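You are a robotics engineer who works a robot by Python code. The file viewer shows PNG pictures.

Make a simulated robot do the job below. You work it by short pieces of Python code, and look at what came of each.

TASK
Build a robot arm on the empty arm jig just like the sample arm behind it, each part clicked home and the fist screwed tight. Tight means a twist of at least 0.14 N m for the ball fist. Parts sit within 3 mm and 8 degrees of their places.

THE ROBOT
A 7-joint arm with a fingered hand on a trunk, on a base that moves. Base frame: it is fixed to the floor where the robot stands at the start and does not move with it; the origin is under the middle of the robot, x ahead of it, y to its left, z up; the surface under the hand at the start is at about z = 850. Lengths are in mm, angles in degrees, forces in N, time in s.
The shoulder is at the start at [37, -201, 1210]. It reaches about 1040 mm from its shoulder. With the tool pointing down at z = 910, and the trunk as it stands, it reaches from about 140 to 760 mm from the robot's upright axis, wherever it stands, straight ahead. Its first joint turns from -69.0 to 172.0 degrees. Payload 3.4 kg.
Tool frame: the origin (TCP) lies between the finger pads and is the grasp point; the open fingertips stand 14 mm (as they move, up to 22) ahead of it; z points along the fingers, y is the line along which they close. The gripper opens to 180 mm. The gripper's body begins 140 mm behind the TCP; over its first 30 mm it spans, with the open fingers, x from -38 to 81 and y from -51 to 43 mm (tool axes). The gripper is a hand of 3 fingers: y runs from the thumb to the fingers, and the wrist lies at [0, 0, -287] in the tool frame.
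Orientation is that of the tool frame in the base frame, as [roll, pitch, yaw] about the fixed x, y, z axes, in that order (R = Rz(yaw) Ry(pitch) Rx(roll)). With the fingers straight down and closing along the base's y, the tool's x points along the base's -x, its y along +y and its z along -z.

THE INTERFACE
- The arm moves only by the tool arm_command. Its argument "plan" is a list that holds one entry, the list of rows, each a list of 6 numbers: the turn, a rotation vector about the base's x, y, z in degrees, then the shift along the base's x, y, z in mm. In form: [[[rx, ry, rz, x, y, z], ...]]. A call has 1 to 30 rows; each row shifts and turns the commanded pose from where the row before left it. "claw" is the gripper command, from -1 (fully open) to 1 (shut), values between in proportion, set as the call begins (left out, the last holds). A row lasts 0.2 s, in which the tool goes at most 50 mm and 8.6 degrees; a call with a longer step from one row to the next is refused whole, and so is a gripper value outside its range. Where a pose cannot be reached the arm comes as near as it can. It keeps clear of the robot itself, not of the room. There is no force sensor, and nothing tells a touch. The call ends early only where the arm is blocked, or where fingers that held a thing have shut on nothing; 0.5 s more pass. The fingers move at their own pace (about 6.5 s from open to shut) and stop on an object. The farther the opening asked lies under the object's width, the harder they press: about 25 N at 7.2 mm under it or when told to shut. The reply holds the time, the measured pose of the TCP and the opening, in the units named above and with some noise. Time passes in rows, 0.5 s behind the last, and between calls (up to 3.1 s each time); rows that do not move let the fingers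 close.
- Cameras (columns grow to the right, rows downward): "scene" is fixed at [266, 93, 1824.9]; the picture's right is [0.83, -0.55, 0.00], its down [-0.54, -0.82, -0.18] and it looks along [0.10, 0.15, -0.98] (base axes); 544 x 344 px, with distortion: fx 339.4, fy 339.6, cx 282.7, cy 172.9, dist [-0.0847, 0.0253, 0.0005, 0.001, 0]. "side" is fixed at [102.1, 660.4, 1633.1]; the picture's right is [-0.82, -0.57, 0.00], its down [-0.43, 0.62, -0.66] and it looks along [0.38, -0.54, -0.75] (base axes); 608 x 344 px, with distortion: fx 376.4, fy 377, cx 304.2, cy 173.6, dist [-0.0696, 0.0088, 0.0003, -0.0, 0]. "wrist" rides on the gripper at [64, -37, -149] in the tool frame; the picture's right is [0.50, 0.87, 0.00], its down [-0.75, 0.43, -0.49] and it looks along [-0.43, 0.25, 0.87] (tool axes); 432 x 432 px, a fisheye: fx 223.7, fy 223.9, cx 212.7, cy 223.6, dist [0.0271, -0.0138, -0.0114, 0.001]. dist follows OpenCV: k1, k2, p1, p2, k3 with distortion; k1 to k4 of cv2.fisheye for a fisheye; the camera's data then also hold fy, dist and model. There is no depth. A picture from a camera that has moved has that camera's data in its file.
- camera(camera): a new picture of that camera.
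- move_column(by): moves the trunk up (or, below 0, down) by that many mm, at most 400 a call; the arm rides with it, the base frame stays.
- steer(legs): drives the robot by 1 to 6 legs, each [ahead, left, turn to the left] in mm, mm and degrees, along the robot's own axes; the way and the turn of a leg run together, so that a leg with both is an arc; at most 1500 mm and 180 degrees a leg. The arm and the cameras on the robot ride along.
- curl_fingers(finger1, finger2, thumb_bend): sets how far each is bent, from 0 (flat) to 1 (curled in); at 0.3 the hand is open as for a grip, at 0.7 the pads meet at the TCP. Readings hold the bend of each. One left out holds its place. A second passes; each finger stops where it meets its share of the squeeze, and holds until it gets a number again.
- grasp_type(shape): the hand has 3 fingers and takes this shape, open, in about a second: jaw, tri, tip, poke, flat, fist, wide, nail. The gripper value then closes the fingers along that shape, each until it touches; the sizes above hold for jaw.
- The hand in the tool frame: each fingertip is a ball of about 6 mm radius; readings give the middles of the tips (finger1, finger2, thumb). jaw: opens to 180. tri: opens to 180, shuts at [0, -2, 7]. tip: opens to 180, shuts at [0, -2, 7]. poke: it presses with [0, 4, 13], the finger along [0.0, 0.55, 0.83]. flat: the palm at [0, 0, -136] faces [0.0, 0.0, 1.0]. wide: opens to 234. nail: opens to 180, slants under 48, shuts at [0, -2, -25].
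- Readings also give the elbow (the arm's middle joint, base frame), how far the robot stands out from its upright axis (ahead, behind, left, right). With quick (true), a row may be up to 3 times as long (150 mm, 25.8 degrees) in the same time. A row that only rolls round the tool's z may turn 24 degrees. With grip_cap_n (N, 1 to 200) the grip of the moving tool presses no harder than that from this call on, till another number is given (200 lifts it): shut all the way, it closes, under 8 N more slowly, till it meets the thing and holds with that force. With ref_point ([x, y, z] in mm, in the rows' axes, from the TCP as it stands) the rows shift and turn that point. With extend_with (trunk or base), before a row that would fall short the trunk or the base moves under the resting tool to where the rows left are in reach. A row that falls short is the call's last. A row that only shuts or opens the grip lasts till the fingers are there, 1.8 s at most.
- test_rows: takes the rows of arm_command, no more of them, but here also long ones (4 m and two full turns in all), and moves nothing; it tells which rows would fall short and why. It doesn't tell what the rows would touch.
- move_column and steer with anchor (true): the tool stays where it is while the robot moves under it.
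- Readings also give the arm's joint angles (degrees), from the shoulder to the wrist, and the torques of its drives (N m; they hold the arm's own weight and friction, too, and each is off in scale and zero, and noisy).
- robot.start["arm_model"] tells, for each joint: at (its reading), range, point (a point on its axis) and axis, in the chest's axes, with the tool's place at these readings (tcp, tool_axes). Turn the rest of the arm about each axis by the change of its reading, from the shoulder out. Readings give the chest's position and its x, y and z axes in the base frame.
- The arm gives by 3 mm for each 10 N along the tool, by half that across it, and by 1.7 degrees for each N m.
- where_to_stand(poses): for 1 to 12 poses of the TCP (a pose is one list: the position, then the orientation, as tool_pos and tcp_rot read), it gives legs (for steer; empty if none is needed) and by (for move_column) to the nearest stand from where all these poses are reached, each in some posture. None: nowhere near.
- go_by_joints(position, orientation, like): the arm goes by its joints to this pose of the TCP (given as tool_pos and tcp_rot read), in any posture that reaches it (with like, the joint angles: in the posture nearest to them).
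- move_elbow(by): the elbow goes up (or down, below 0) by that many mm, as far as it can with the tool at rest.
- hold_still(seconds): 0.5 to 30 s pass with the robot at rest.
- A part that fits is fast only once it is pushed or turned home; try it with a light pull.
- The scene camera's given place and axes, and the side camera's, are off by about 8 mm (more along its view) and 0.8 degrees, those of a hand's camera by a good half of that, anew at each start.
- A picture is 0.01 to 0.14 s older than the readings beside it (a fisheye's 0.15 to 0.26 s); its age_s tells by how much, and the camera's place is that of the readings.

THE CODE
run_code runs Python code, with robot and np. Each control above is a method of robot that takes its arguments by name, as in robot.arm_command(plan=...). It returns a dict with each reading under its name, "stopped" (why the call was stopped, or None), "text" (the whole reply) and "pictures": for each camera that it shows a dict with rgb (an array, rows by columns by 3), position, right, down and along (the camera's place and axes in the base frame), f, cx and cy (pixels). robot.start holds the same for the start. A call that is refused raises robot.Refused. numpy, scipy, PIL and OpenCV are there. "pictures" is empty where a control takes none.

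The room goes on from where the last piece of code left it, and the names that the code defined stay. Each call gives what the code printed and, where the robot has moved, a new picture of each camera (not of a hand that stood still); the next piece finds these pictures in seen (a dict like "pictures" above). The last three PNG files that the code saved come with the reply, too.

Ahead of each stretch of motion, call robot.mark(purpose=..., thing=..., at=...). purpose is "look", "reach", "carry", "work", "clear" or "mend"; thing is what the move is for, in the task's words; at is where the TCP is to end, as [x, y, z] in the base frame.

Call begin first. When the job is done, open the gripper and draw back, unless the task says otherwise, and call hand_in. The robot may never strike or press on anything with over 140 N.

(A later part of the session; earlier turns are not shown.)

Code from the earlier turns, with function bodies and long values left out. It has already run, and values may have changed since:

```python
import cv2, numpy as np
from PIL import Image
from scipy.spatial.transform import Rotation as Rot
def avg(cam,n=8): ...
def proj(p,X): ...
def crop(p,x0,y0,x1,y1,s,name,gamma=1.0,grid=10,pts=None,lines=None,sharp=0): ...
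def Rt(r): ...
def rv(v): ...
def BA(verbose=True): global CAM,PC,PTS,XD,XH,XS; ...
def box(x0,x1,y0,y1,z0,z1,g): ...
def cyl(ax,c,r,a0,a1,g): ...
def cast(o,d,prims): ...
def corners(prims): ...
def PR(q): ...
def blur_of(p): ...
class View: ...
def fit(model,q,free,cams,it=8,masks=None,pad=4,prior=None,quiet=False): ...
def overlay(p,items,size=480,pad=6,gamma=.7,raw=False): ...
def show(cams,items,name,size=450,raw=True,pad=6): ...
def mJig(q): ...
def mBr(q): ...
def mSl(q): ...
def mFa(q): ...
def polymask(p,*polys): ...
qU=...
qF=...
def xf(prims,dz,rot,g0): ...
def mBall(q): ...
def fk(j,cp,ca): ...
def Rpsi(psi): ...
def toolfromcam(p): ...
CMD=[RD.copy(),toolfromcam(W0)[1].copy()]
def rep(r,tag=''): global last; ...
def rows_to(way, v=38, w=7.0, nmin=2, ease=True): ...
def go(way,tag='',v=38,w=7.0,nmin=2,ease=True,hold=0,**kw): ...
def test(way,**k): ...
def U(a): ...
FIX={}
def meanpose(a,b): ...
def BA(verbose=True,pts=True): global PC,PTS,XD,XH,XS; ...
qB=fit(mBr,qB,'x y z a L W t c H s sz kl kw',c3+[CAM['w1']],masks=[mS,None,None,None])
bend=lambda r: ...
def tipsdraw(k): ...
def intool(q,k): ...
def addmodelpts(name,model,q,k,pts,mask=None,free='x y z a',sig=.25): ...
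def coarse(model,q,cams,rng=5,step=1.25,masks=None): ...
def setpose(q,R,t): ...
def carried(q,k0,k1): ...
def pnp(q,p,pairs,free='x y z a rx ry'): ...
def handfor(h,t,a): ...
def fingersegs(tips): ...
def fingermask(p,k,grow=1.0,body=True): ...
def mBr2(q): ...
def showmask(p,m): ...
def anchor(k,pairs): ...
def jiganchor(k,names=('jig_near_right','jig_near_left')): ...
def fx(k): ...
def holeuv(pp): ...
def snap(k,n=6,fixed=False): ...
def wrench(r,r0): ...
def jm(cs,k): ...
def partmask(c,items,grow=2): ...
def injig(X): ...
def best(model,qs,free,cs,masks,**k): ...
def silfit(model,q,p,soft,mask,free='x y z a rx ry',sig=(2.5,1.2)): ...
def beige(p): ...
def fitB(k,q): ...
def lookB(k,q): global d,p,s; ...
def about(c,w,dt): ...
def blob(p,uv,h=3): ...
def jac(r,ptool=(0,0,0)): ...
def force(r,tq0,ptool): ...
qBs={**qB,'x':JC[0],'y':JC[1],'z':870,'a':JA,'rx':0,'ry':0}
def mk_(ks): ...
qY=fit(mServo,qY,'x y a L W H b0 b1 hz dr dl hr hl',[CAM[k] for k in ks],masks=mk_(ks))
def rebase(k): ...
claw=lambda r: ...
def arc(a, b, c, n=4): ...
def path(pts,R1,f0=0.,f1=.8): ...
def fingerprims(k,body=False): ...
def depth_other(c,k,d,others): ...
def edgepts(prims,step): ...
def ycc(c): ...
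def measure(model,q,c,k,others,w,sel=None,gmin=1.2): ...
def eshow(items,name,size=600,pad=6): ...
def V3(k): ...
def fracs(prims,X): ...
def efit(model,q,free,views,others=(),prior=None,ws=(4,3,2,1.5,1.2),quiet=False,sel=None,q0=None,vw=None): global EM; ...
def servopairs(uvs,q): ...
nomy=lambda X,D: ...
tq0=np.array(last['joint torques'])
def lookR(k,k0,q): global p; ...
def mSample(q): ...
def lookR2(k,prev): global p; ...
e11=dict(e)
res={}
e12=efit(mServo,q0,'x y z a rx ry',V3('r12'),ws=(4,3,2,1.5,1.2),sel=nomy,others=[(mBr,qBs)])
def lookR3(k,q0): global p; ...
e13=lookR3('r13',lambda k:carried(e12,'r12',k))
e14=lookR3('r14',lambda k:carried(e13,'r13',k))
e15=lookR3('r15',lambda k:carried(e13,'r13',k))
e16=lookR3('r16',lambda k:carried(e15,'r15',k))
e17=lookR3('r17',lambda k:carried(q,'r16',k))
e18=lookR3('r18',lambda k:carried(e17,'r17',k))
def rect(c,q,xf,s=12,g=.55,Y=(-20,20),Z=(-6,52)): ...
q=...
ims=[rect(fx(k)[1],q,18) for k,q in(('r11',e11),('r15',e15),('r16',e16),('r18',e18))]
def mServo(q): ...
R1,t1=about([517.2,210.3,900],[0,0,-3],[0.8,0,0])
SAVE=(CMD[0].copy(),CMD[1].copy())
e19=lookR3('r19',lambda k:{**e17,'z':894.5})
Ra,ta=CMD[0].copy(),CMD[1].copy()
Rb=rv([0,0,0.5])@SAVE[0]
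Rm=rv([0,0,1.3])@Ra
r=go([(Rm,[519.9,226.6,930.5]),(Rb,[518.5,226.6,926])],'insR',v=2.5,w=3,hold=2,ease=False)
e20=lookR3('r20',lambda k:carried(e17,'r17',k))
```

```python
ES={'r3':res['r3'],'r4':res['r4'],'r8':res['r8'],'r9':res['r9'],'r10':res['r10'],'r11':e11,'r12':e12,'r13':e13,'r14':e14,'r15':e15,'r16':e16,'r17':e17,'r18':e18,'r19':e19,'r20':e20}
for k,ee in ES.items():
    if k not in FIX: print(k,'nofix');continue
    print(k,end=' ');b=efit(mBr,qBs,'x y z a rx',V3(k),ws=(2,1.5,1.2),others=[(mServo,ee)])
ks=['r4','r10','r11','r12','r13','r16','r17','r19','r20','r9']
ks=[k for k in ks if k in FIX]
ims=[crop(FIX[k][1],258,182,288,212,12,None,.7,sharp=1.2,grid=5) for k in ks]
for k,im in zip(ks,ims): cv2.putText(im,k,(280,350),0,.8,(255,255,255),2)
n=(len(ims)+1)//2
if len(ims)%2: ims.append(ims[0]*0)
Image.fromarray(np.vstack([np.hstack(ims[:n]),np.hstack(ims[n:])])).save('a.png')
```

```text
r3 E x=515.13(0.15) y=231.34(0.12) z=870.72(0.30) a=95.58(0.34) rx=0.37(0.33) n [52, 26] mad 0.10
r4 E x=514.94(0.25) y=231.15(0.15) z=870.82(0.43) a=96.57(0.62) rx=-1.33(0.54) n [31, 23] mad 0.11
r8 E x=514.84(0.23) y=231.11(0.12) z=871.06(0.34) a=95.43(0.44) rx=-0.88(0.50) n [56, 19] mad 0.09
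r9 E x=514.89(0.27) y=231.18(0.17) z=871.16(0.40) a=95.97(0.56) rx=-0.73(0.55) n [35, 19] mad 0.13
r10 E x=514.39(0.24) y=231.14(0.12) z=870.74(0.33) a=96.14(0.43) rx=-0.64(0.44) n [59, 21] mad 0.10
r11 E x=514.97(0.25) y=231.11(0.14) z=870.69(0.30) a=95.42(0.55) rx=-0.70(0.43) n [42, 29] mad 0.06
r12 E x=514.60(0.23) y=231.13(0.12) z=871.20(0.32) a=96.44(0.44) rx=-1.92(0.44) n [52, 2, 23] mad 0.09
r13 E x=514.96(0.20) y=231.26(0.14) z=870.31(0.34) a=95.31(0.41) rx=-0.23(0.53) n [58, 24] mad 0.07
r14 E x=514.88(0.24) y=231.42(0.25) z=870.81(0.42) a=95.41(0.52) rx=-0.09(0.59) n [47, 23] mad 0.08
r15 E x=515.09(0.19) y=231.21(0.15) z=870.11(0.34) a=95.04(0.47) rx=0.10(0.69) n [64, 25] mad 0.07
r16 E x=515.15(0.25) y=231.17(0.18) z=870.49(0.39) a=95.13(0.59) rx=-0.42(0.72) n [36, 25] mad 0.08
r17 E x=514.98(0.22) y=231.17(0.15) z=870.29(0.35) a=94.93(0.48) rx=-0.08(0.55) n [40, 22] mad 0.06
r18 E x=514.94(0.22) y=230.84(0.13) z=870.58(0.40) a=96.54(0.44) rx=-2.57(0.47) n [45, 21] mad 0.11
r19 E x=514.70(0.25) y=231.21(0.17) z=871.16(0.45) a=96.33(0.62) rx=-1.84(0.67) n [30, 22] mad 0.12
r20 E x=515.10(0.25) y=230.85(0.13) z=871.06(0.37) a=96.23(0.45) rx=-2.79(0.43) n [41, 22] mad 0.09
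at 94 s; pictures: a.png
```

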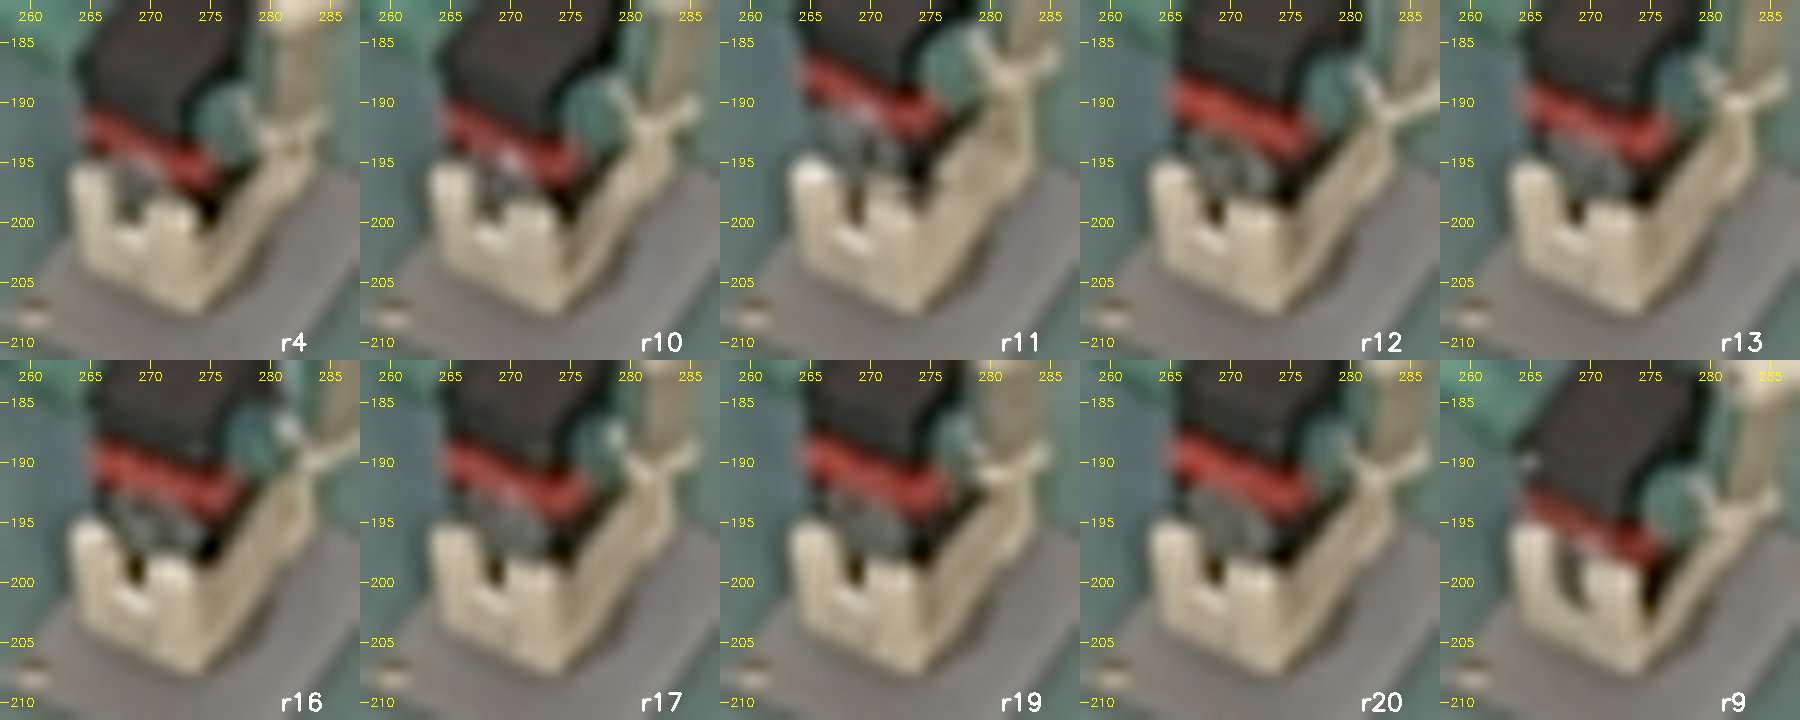

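```python
def rect2(c,q,yf,s=8,g=.6,X=(-36,36),Z=(-22,40)):
    R,t=PR(q);xs=np.arange(X[1],X[0],-1/s);zs=np.arange(Z[1],Z[0],-1/s);Xg,Zg=np.meshgrid(xs,zs)
    uv=proj(c,np.c_[Xg.ravel(),np.full(Xg.size,yf),Zg.ravel()]@R.T+t).astype(np.float32)
    a=c['rgb'].astype(np.float32);a=np.clip(a+1.5*(a-cv2.GaussianBlur(a,(0,0),1.0)),0,255);a=255*(a/255)**g
    im=np.clip(cv2.remap(a,uv[:,0].reshape(Xg.shape),uv[:,1].reshape(Xg.shape),cv2.INTER_CUBIC),0,255).astype(np.uint8)
    T=lambda x,z:(int((X[1]-x)*s),int((Z[1]-z)*s))
    for x,z in((23,0),(-23,0),(23,31.3),(-23,31.3),(18.8,31.3),(-18.8,31.3),(18.8,6),(-18.8,6),(0,0),(0,6),(-23,15),(23,15)): cv2.circle(im,T(x,z),2,(0,255,0),-1)
    return im
ks=['r10','r11','r13','r17','r12','r14','r18','r20']
ims=[rect2(CAM[k],qBs,14.15,s=6) for k in ks]
for k,im in zip(ks,ims): cv2.putText(im,k,(20,350),0,.8,(255,255,255),2)
Image.fromarray(np.vstack([np.hstack(ims[:4]),np.hstack(ims[4:])])).save('a.png')
def dif(k1,k2,i=1,b=(252,182,294,220)):
    a=FIX[k1][i]['rgb'].astype(float);c=FIX[k2][i]['rgb'].astype(float);c*=a.mean()/c.mean()
    return crop(np.clip(128+3*(a-c),0,255),*b,11,None,1,grid=5)
Image.fromarray(np.hstack([dif('r20','r17'),dif('r12','r13'),dif('r17','r13'),dif('r9','r10')])).save('b.png')
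```

```text
at 94 s; pictures: a.png, b.png
```

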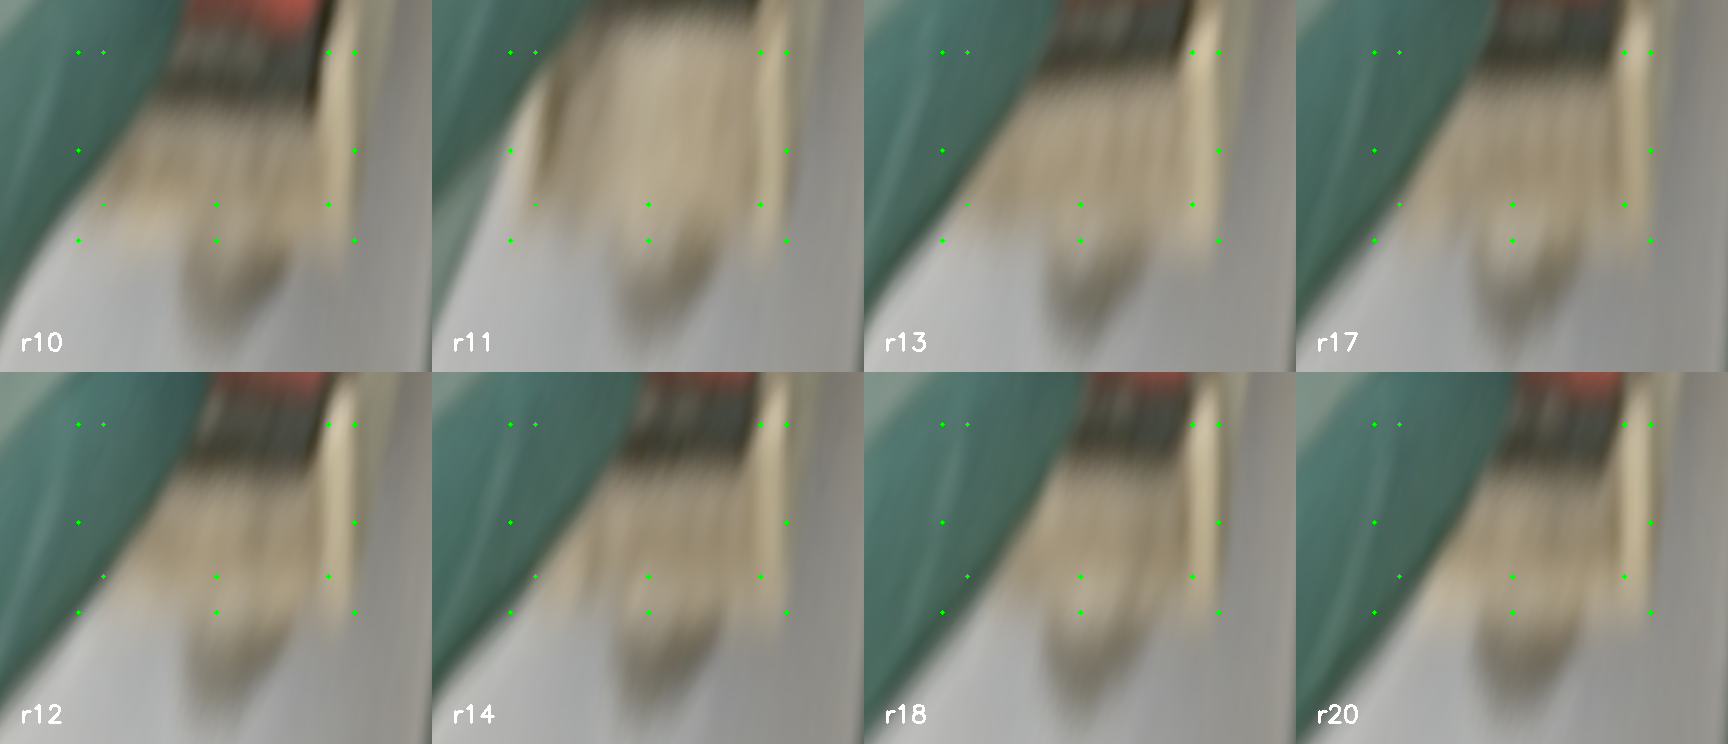

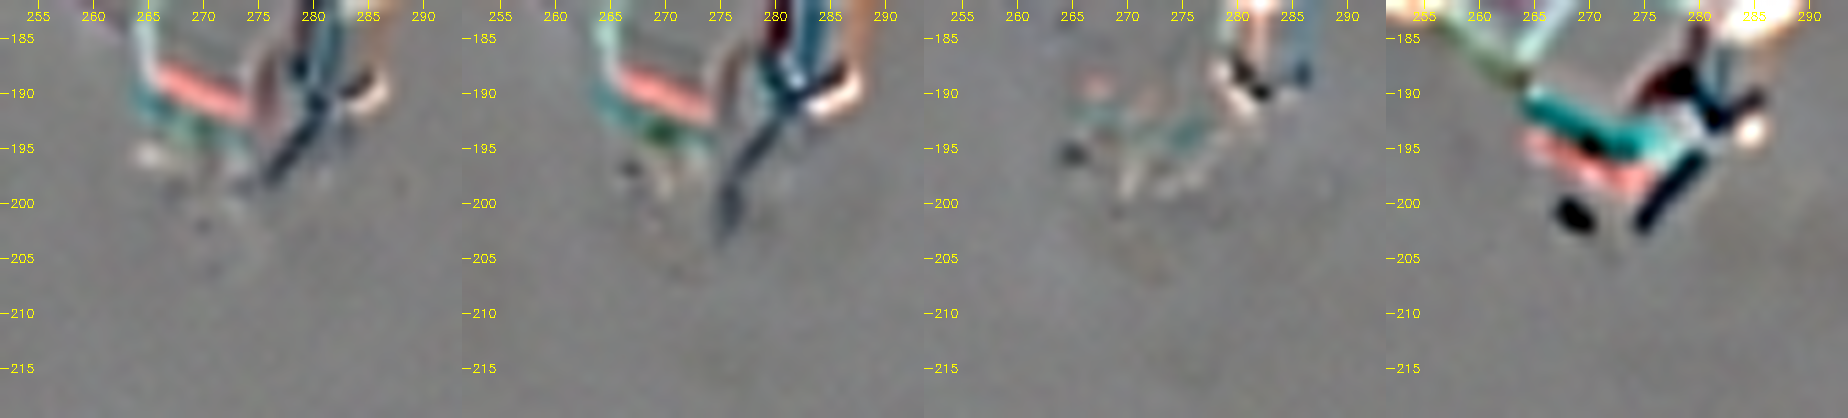

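```python
hR=intool(q,'r16');print(hR[0])
def handat(h,qq):
    Rq,tq=PR(qq);R=Rq@h[1].T;return R,tq-R@h[0]
# wrist-only terms: in-slot x=514.3,a=95.0
qt={**e17,'x':515.6,'y':230.4,'z':896.2,'a':90.5,'rx':3.5,'ry':3.0}
R1,t1=handat(hR,qt);t1=t1+[1.0,-0.3,0];print(t1,np.degrees(Rot.from_matrix(R1@CMD[0].T).as_rotvec()))
robot.mark(purpose='mend',thing='red servo (slide the key into its slot)',at=list(t1))
r=go([(R1,t1)],'slideR',v=2.2,w=2,hold=2,ease=False)
force(r,tq0,[2,2,28])
e21=lookR3('r21',lambda k:{**e19,'x':514.3,'a':94.5})
```

```text
[ 51.6  111.81  87.99]
[614.83 144.66 973.38] [ 4.36  1.11 21.23]
Traceback (most recent call last):
  File "code88", line 8, in <module>
    r=go([(R1,t1)],'slideR',v=2.2,w=2,hold=2,ease=False)
  File "code12", line 33, in go
    assert len(rows)<=30,len(rows)
           ^^^^^^^^^^^^^
AssertionError: 64
at 94 s; pictures: none, as the robot has not moved
```

```python
qh={**e16,'x':513.25,'y':229.3,'z':899.2,'a':102.15,'rx':-.5,'ry':-.85}
hR=intool(qh,'r16');print(hR[0])
R1,t1=handat(hR,qt);t1=t1+[1.0,-0.3,0];print(t1,np.degrees(Rot.from_matrix(R1@CMD[0].T).as_rotvec()))
assert np.linalg.norm(t1-CMD[1])<12
robot.mark(purpose='mend',thing='red servo (slide the key into its slot)',at=list(t1))
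r=go([(R1,t1)],'slideR',v=2.2,w=2,hold=2,ease=False)
force(r,tq0,[2,2,28])
e21=lookR3('r21',lambda k:{**e19,'x':514.3,'a':94.5})
```

```text
[ 2.98  1.26 38.05]
[521.2  225.46 933.82] [ 4.06  2.67 -5.08]
slideR t 95.5 stop None pos [519.5 226.7 934.5] d [-1.7  1.2  0.7] drot [-0.14  0.07 -0.04]
   gap 29.2 bend [0.64, 0.66, 0.64] tips [[20.1, 6.9, 6.4], [-14.8, 6.6, 6.2], [-0.8, -17.2, 5.5]] 
   j [101.1, 33.7, -100.1, 93.1, -79.4, 81.1, 148.3] tq [20.6, 0.62, 10.2, 0.04, 0.35, -0.69, 0.35]
   F by hand [ 2.3  2.2 -1.2]
r21 tool [519.66 226.43 934.85] cam d [-1.39  0.71  1.37] [-0.09 -0.03  0.2 ]
anchor [-0.11 -1.23 -1.25 -0.04 -0.01  0.05] res [-0.08  0.03 -0.21 -0.11  0.22  0.01] tool [519.54 225.2  933.6 ] vs cmd [-1.66 -0.25 -0.22]
E x=514.54(0.13) y=231.20(0.60) z=897.08(0.39) a=92.70(0.33) rx=6.19(0.64) ry=3.02(0.19) n [121] mad 0.14
E x=514.60(0.11) y=232.26(0.59) z=896.77(0.22) a=93.08(0.46) rx=7.43(0.87) ry=3.22(0.16) n [115, 12, 60] mad 0.19
     intool [ 3.4  3.8 37.5] [ 2.7  1.8 -8.8]
pins [array([ 20.7,  -1. , 908.5]), array([-20.9,   1.1, 902.9])] top [ -5.1  -1.6 942.6]
at 96 s; pictures: scene, wrist, side, b.png, c.png
```

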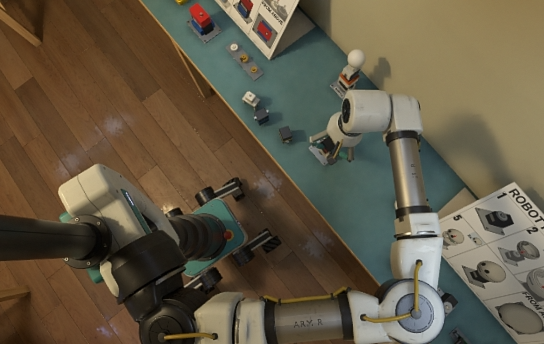

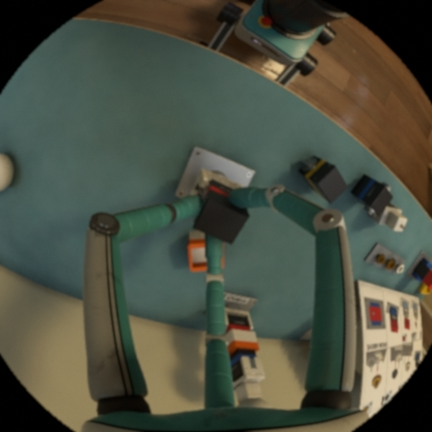

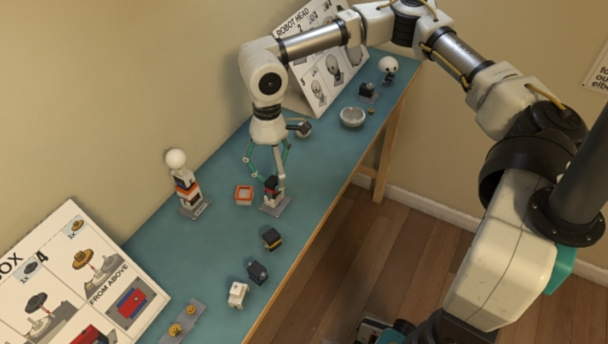

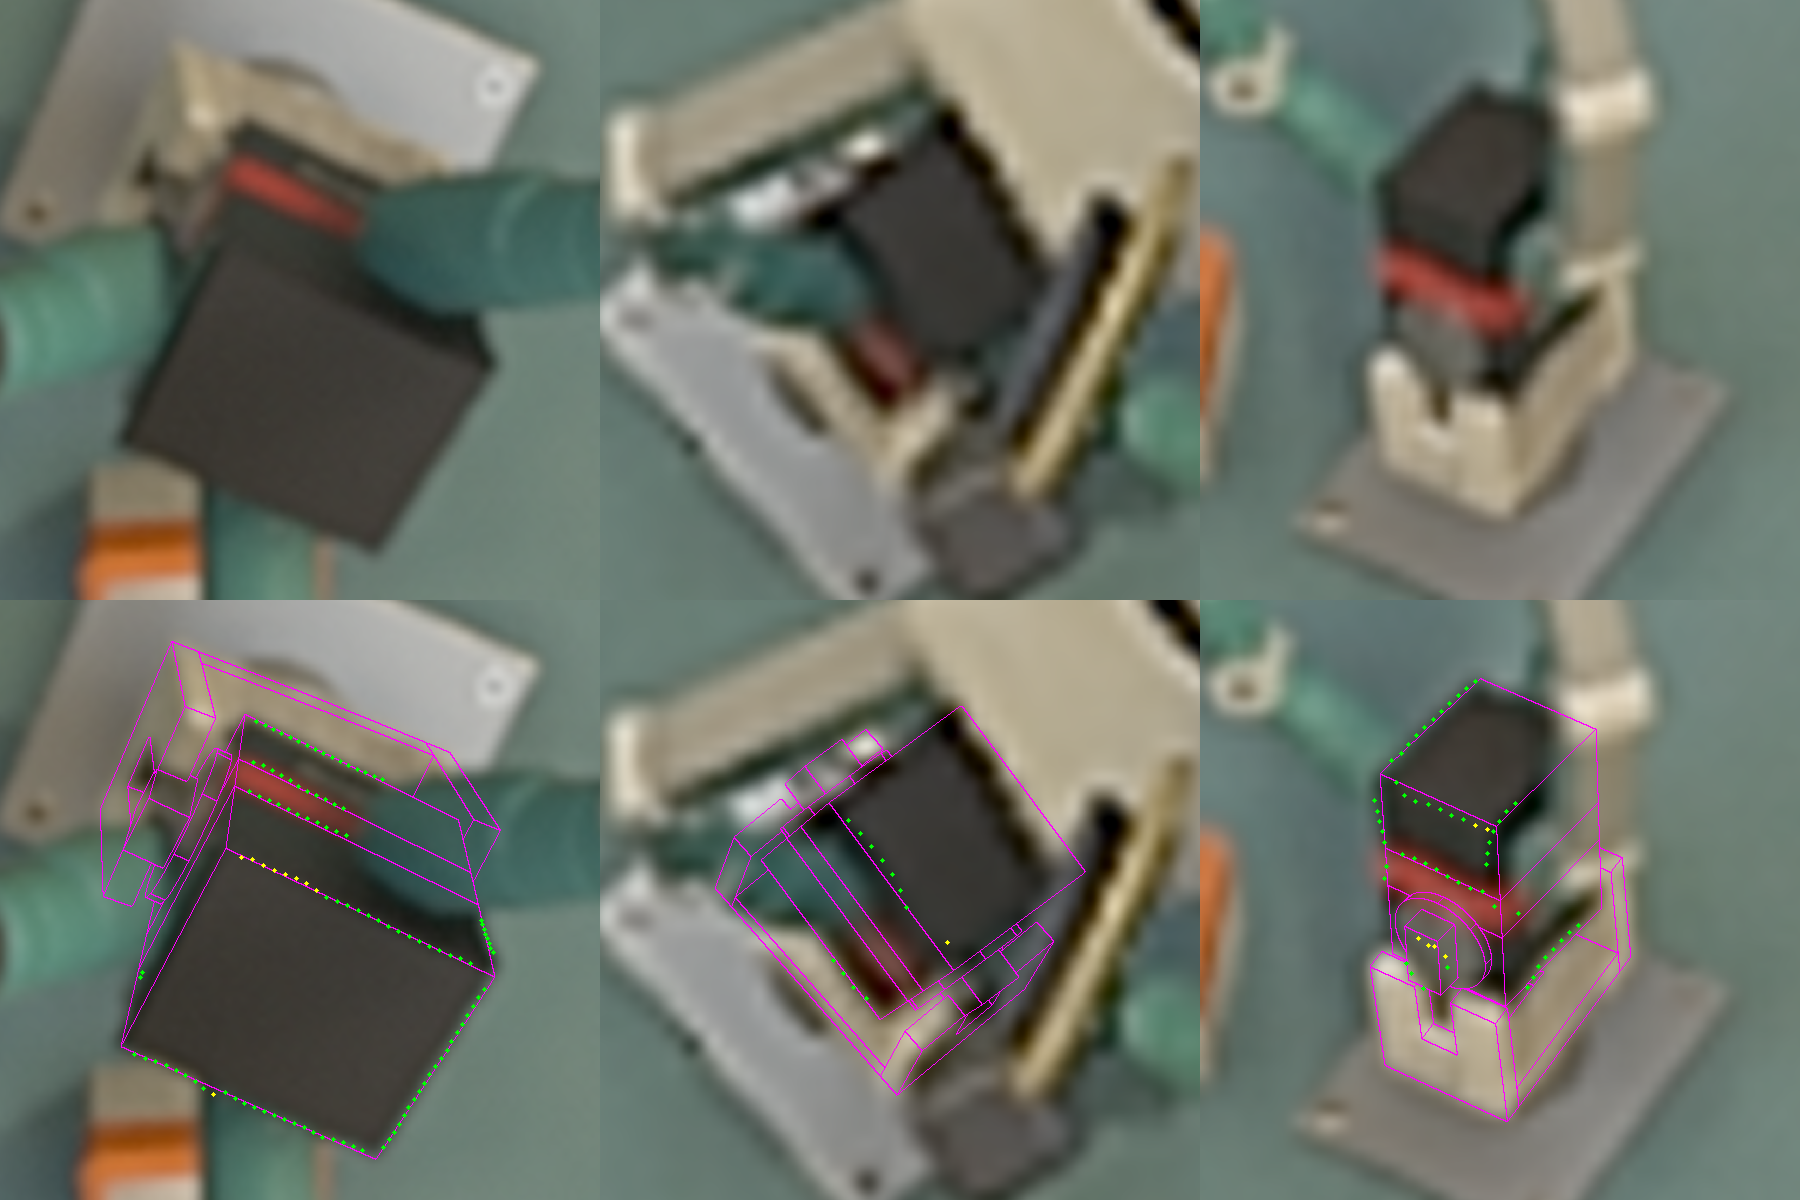

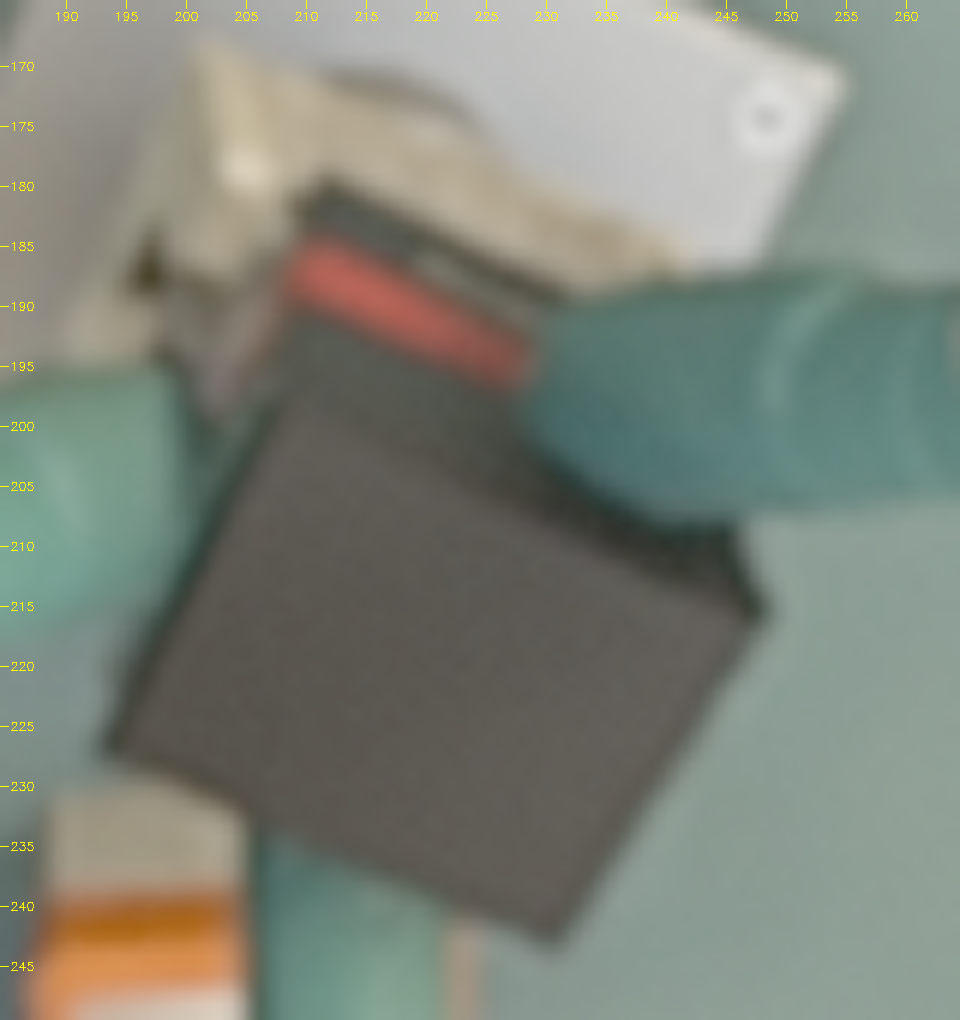

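```python
ps=avg('side',30);pc=avg('scene',30)
A=crop(ps,258,184,282,210,26,None,.7,sharp=2,grid=2);B=crop(pc,310,132,334,158,26,None,.7,sharp=2,grid=2)
Image.fromarray(np.hstack([A,B])).save('a.png')
# bracket cheeks: best stored views
ims=[]
def rect3(c,q,xf,s=12,g=.7,Y=(-20,20),Z=(-6,42)): return rect(c,q,xf,s,g,Y,Z)
L=[]
for k,c in CAM.items():
    if k in 'SDW':continue
    for nm,qq in(('F',qF),):
        X=np.array([qq['x'],qq['y'],865.]);d=X-np.array(c['position']);az=np.degrees(np.arctan2(-d[1],-d[0]))-qq['a']
        L.append((round(np.linalg.norm(d)),nm,k,proj(c,X)[0].round(0).tolist(),round((az+180)%360-180),round(np.degrees(np.arctan2(-d[2],np.hypot(*d[:2]))))))
print(sorted(L)[:25]);print(qB,qF)
for k in ['w1','w2','w3','w4','w5','w22','r1']:
    c=CAM[k]
    for nm,qq in(('B',qB),('Bs',qBs)):
        X=np.array([qq['x'],qq['y'],qq['z']+20]);d=X-np.array(c['position']);az=np.degrees(np.arctan2(-d[1],-d[0]))-qq['a']
        print(k,nm,round(np.linalg.norm(d)),proj(c,X)[0].round(0),round((az+180)%360-180),round(np.degrees(np.arctan2(-d[2],np.hypot(*d[:2])))))
def cc(k,X,h=26,s=11,g=.7):
    u=proj(CAM[k],np.array(X,float))[0].round().astype(int);u=np.clip(u,h,431-h);im=crop(CAM[k],u[0]-h,u[1]-h,u[0]+h,u[1]+h,s,None,g,sharp=1.5);cv2.putText(im,k,(20,im.shape[0]-10),0,.8,(255,255,255),2);return im
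Image.fromarray(np.vstack([np.hstack([cc('w1',[qB['x'],qB['y'],865]),cc('w22',[515,231,885]),cc('r1',[515,231,885])]),np.hstack([cc('r1',[421,474,870]),cc('r2',[683,358,890]),cc('w22',[421,474,870])])])).save('b.png')
```

```text
[(238, 'F', 'r2', [381.0, 98.0], -146, 48), (240, 'F', 'r1', [376.0, 94.0], -145, 50), (280, 'F', 'w19', [417.0, 248.0], 167, 39), (287, 'F', 'w18', [416.0, 249.0], 166, 39), (293, 'F', 'w17', [415.0, 248.0], 167, 39), (295, 'F', 'w21', [414.0, 247.0], 166, 39), (296, 'F', 'w20', [414.0, 247.0], 166, 39), (297, 'F', 'w16', [414.0, 242.0], 167, 40), (298, 'F', 'w14', [407.0, 243.0], 166, 39), (300, 'F', 'w13', [410.0, 245.0], 166, 38), (301, 'F', 'w15', [408.0, 242.0], 166, 39), (305, 'F', 'w12', [410.0, 247.0], 166, 38), (306, 'F', 'w11', [414.0, 250.0], 166, 37), (309, 'F', 'w10', [409.0, 246.0], 166, 38), (309, 'F', 'w9', [409.0, 246.0], 166, 38), (312, 'F', 'w8', [410.0, 251.0], 166, 39), (339, 'F', 'w22', [377.0, 221.0], 166, 40), (350, 'F', 'w7', [384.0, 236.0], 164, 37), (366, 'F', 'r5', [390.0, 241.0], 164, 35), (368, 'F', 'r7', [387.0, 238.0], 164, 35), (369, 'F', 'r19', [392.0, 221.0], 164, 37), (370, 'F', 'r6', [385.0, 236.0], 164, 33), (370, 'F', 'r8', [385.0, 235.0], 164, 33), (370, 'F', 'r9', [385.0, 235.0], 164, 33), (371, 'F', 'r18', [389.0, 230.0], 164, 36)]
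{'x': np.float64(501.493417838319), 'y': np.float64(-37.12662892432782), 'z': 852, 'a': np.float64(139.73200786311767), 'L': 46, 'W': 28.3, 't': 6, 'c': 4.2, 'H': 31.3, 's': 8.1, 'sz': 15, 'kl': 15.4, 'kw': 7.7} {'x': np.float64(420.4060341622697), 'y': np.float64(474.43094686304056), 'z': 850.0, 'a': np.float64(112.16290306560127), 'L': 46, 'W': 28.3, 't': 6, 'c': 4.2, 'H': 31.3, 's': 8.1, 'sz': 16.3, 'bl': np.float64(24.531615284964108), 'bw': np.float64(21.40049880410022), 'bh': 52, 'sr': 3, 'sh': 62}
w1 B 245 [194. 173.] 106 73
w1 Bs 400 [218. 333.] 167 33
w2 B 175 [189. 200.] 107 66
w2 Bs 364 [223. 372.] 167 23
w3 B 175 [189. 200.] 107 66
w3 Bs 364 [224. 372.] 167 23
w4 B 200 [200. 198.] 115 67
w4 Bs 383 [220. 361.] 169 26
w5 B 166 [196. 215.] 114 62
w5 Bs 367 [221. 381.] 168 21
w22 B 336 [15. 54.] -40 39
w22 Bs 204 [183. 170.] 96 73
r1 B 464 [ 39. -18.] -56 22
r1 Bs 226 [100. -25.] -19 44
at 96 s; pictures: a.png, b.png
```

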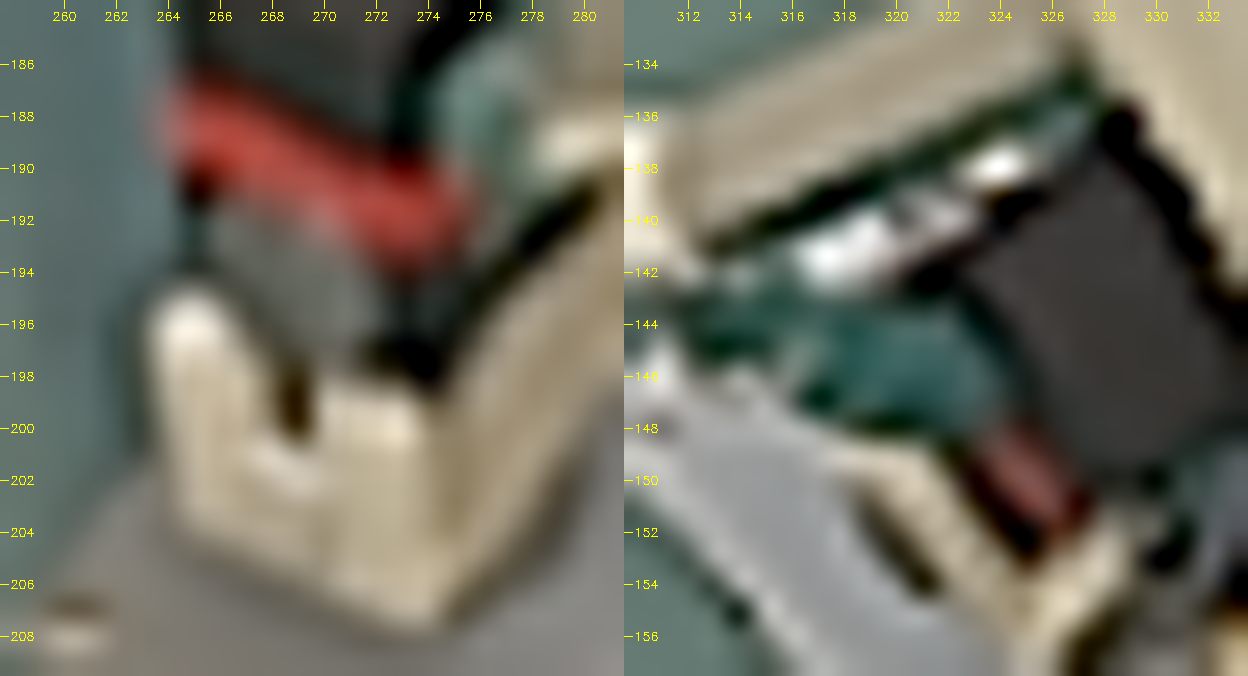

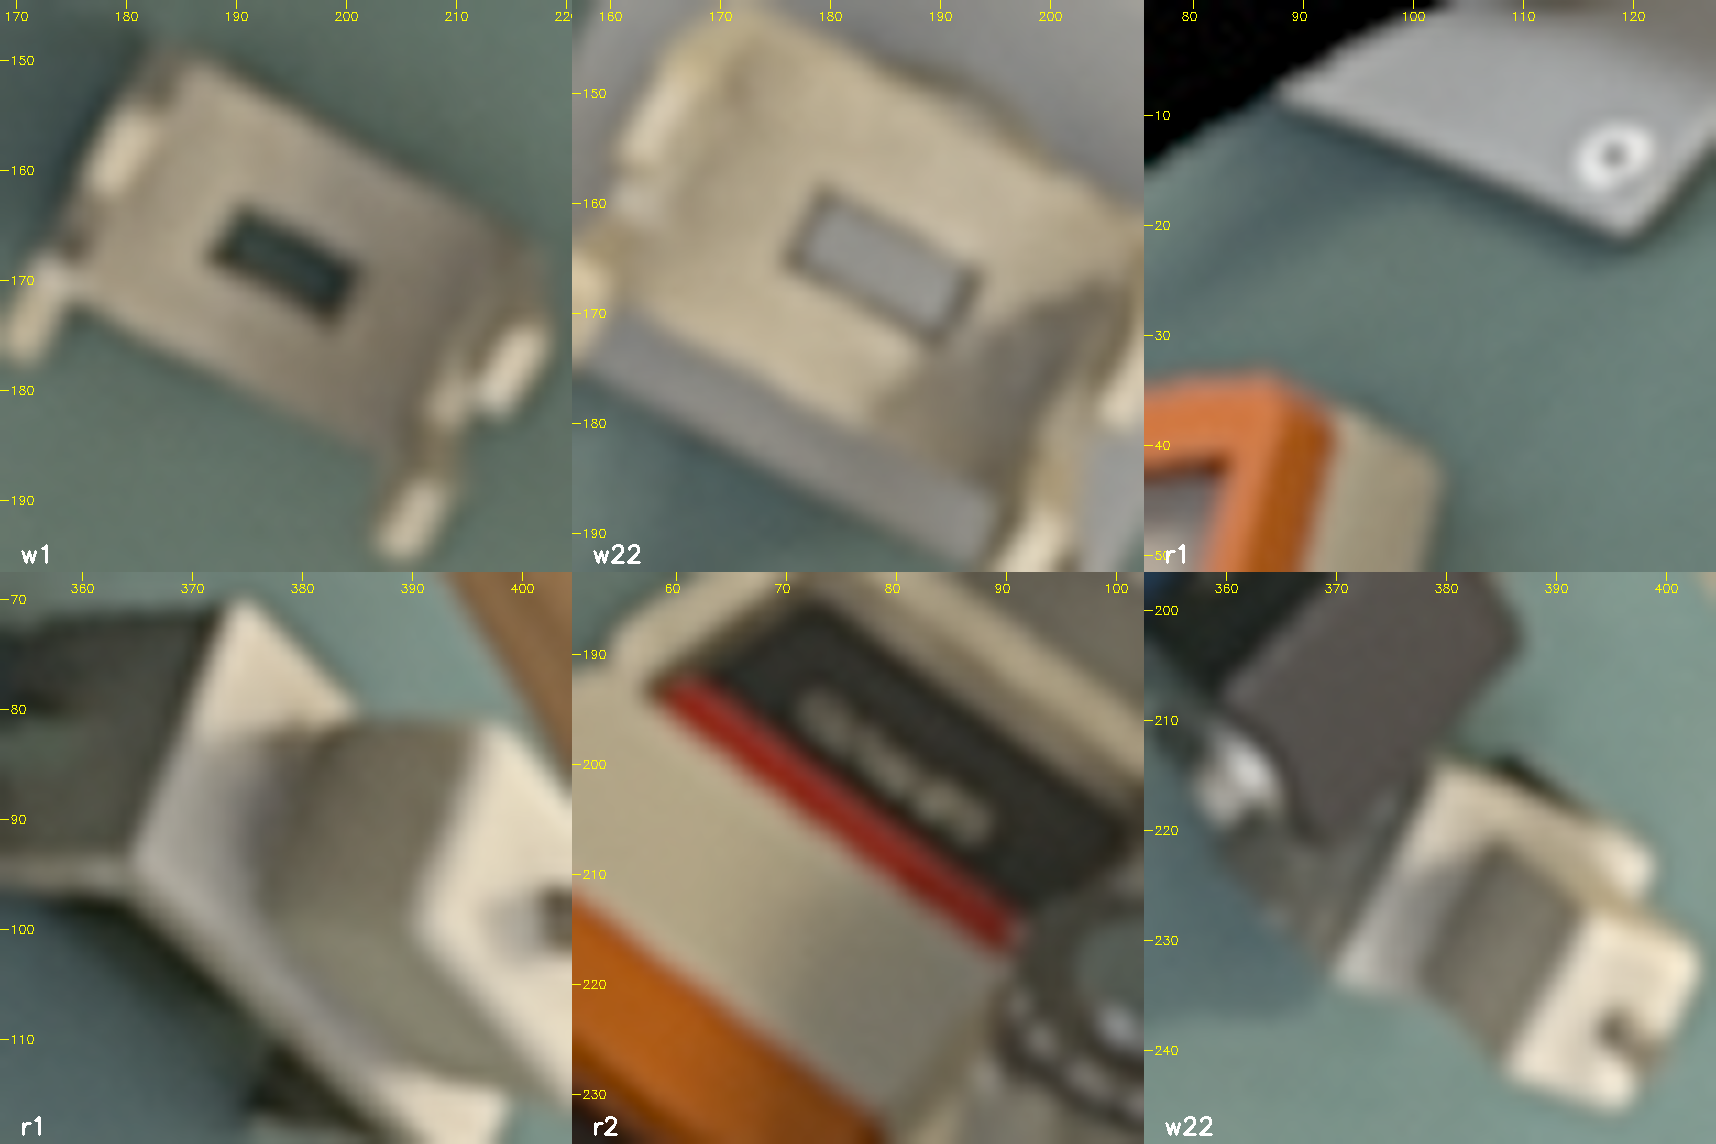

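```python
ax=np.array([np.cos(np.radians(5.8)),np.sin(np.radians(5.8)),0]);ay=np.array([-ax[1],ax[0],0])
piv=[516.5,210.3,901]
Ra,ta=about(piv,-1.5*ax-1.0*ay,-0.8*ax-2.0*ay)
Rb,tb=about(piv,-6.5*ax-2.0*ay,-0.8*ax-2.0*ay+np.array([0,0,-1.5]))
print(ta,tb)
robot.mark(purpose='mend',thing='red servo (rock the second key into its slot)',at=list(tb))
r=go([(Ra,ta),(Rb,tb)],'rockR',v=2.5,w=1.8,hold=2,ease=False)
force(r,tq0,[2,2,28])
e22=lookR3('r22',lambda k:{**carried(e21,'r21',k),'y':231})
```

```text
[519.96 224.18 933.53] [519.13 226.89 930.66]
rockR t 96.8 stop None pos [518.8 225.4 933.2] d [-0.3 -1.5  2.5] drot [0.29 0.08 0.09]
   gap 28.9 bend [0.64, 0.66, 0.64] tips [[18.7, 8.4, 5.7], [-15.9, 5.7, 6.5], [-0.8, -17.2, 5.5]] 
   j [103.1, 30.1, -101.8, 94.0, -82.7, 83.5, 152.9] tq [18.58, 0.54, 7.51, 1.52, 0.44, -0.13, 0.42]
   F by hand [ 0.1  1.1 -5.5]
r22 tool [518.09 226.53 933.09] cam d [-1.75  0.78  2.33] [0.38 0.01 0.13]
anchor [ 0.43  0.91 -0.41  0.02 -0.01  0.01] res [ 0.06 -0.02 -0.17  0.    0.14  0.07] tool [518.52 227.44 932.68] vs cmd [-0.61  0.55  2.03]
E x=516.57(0.14) y=230.62(0.43) z=895.78(0.33) a=87.92(0.29) rx=1.65(0.49) ry=0.26(0.17) n [134] mad 0.11
E x=516.58(0.11) y=231.51(0.56) z=895.98(0.23) a=88.29(0.39) rx=3.07(0.77) ry=0.19(0.15) n [116, 6, 47] mad 0.12
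     intool [ 2.1  4.6 36.6] [ 1.8  1.4 -9.6]
pins [array([ 20.5,  -4.2, 906.1]), array([-21.1,   1.3, 903.8])] top [ -2.3  -1.4 942.2]
at 97 s; pictures: scene, wrist, side, b.png, c.png
```

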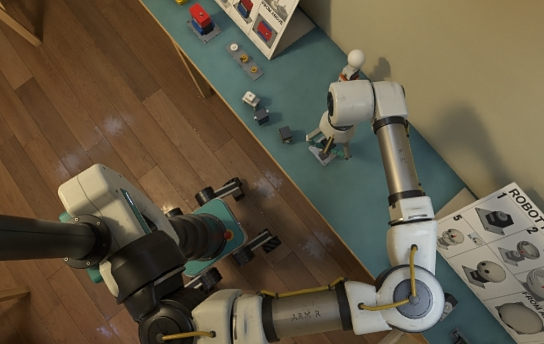

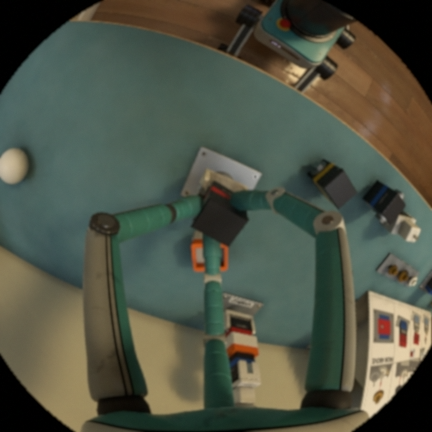

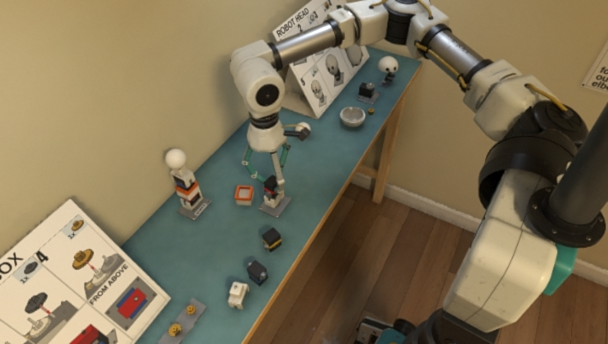

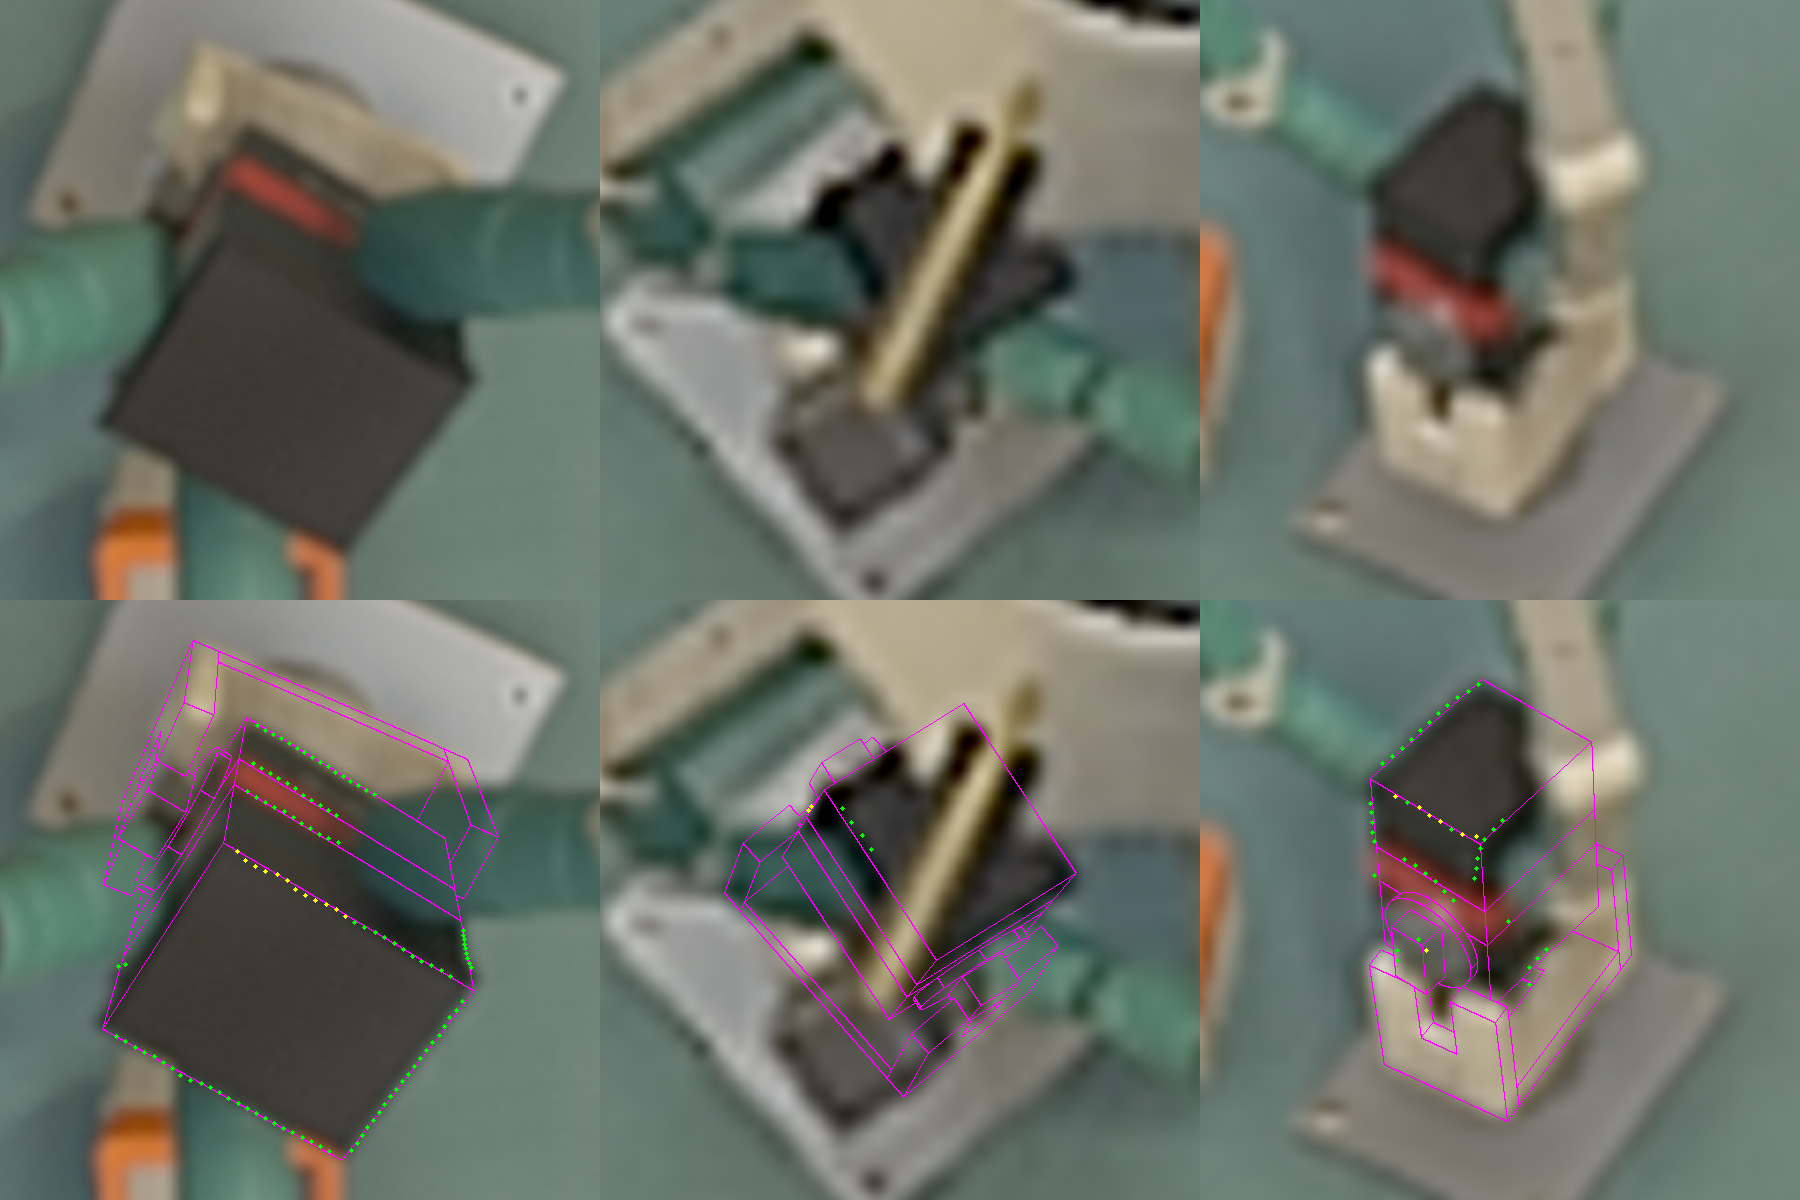

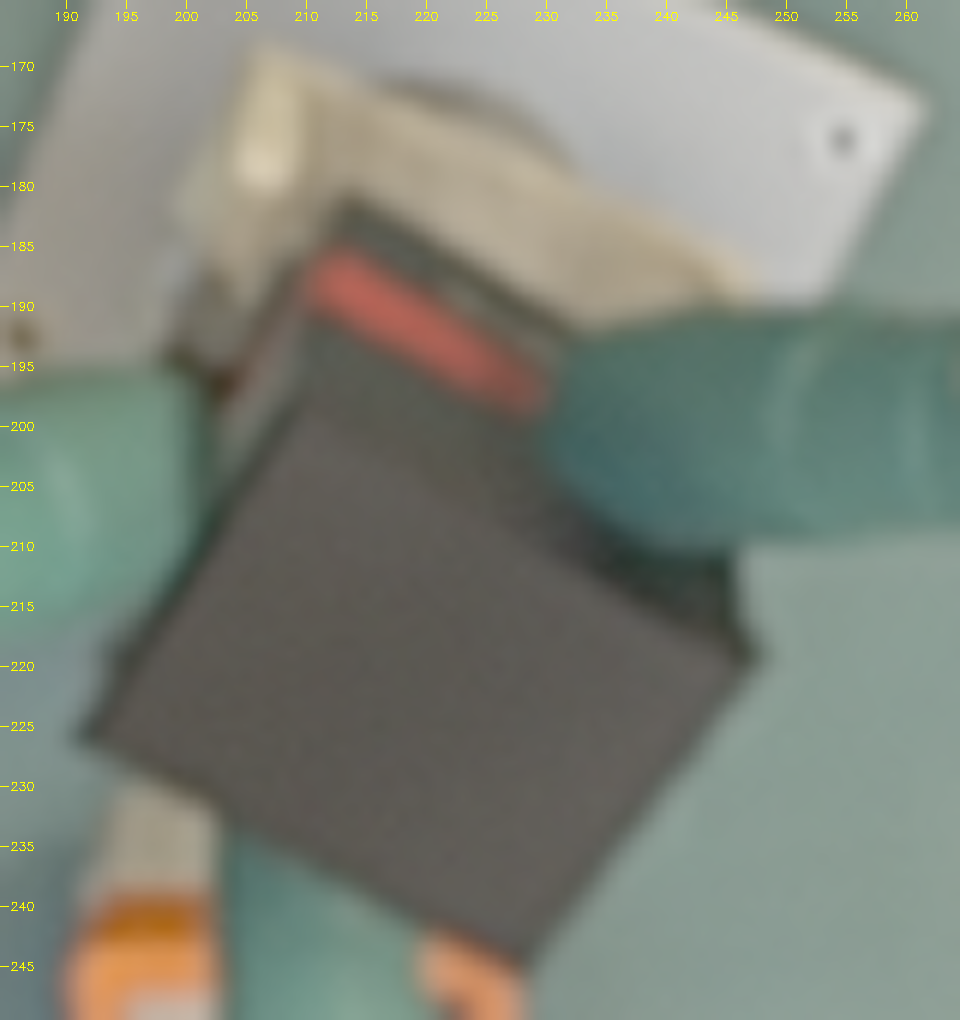

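```python
piv=[516.0,210.2,901]
Ra,ta=about(piv,-2.0*ay+np.array([0,0,2.0]),np.array([0,0,1.6]))
Rb,tb=about(piv,-2.5*ay+np.array([0,0,9.5]),np.array([0,0,1.6]))
print(ta,tb)
robot.mark(purpose='mend',thing='red servo (swing the second key into its slot)',at=list(tb))
r=go([(Ra,ta),(Rb,tb)],'swingR',v=2.5,w=1.6,hold=2,ease=False)
force(r,tq0,[2,2,28])
e23=lookR3('r23',lambda k:{**e22,'x':514.5,'a':95,'ry':-2,'rx':1})
```

```text
[517.52 226.86 932.4 ] [515.06 226.94 932.38]
swingR t 98.8 stop None pos [514.9 227.  933.3] d [-0.2  0.1  0.9] drot [ 0.44 -0.15 -0.29]
   gap 28.9 bend [0.64, 0.66, 0.64] tips [[18.7, 8.4, 5.7], [-16.4, 6.1, 5.1], [-0.8, -17.2, 5.5]] 
   j [103.4, 31.4, -101.4, 97.6, -85.2, 82.0, 146.6] tq [18.38, 0.25, 9.08, 1.51, 1.18, 0.06, 0.17]
   F by hand [-1.6  1.5 -2.9]
r23 tool [514.79 227.46 933.31] cam d [-0.38  0.99  0.95] [ 0.44 -0.01 -0.22]
anchor [-0.03  0.09 -0.56  0.01  0.   -0.01] res [-0.02 -0.11 -0.16  0.09  0.19  0.01] tool [514.76 227.55 932.75] vs cmd [-0.3   0.61  0.38]
E x=514.38(0.14) y=230.06(0.45) z=895.62(0.35) a=95.95(0.28) rx=0.39(0.47) ry=-3.06(0.16) n [142] mad 0.14
E x=514.67(0.12) y=230.30(0.70) z=894.93(0.21) a=95.47(0.49) rx=0.23(1.03) ry=-3.04(0.17) n [123, 3, 57] mad 0.19
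     intool [ 1.5  3.2 37.8] [ 1.7  2.8 -8.5]
pins [array([ 20.2,   0.9, 903.9]), array([-21.8,   1.1, 903.9])] top [ -0.8   3.  941.2]
at 99 s; pictures: scene, wrist, side, b.png, c.png
```

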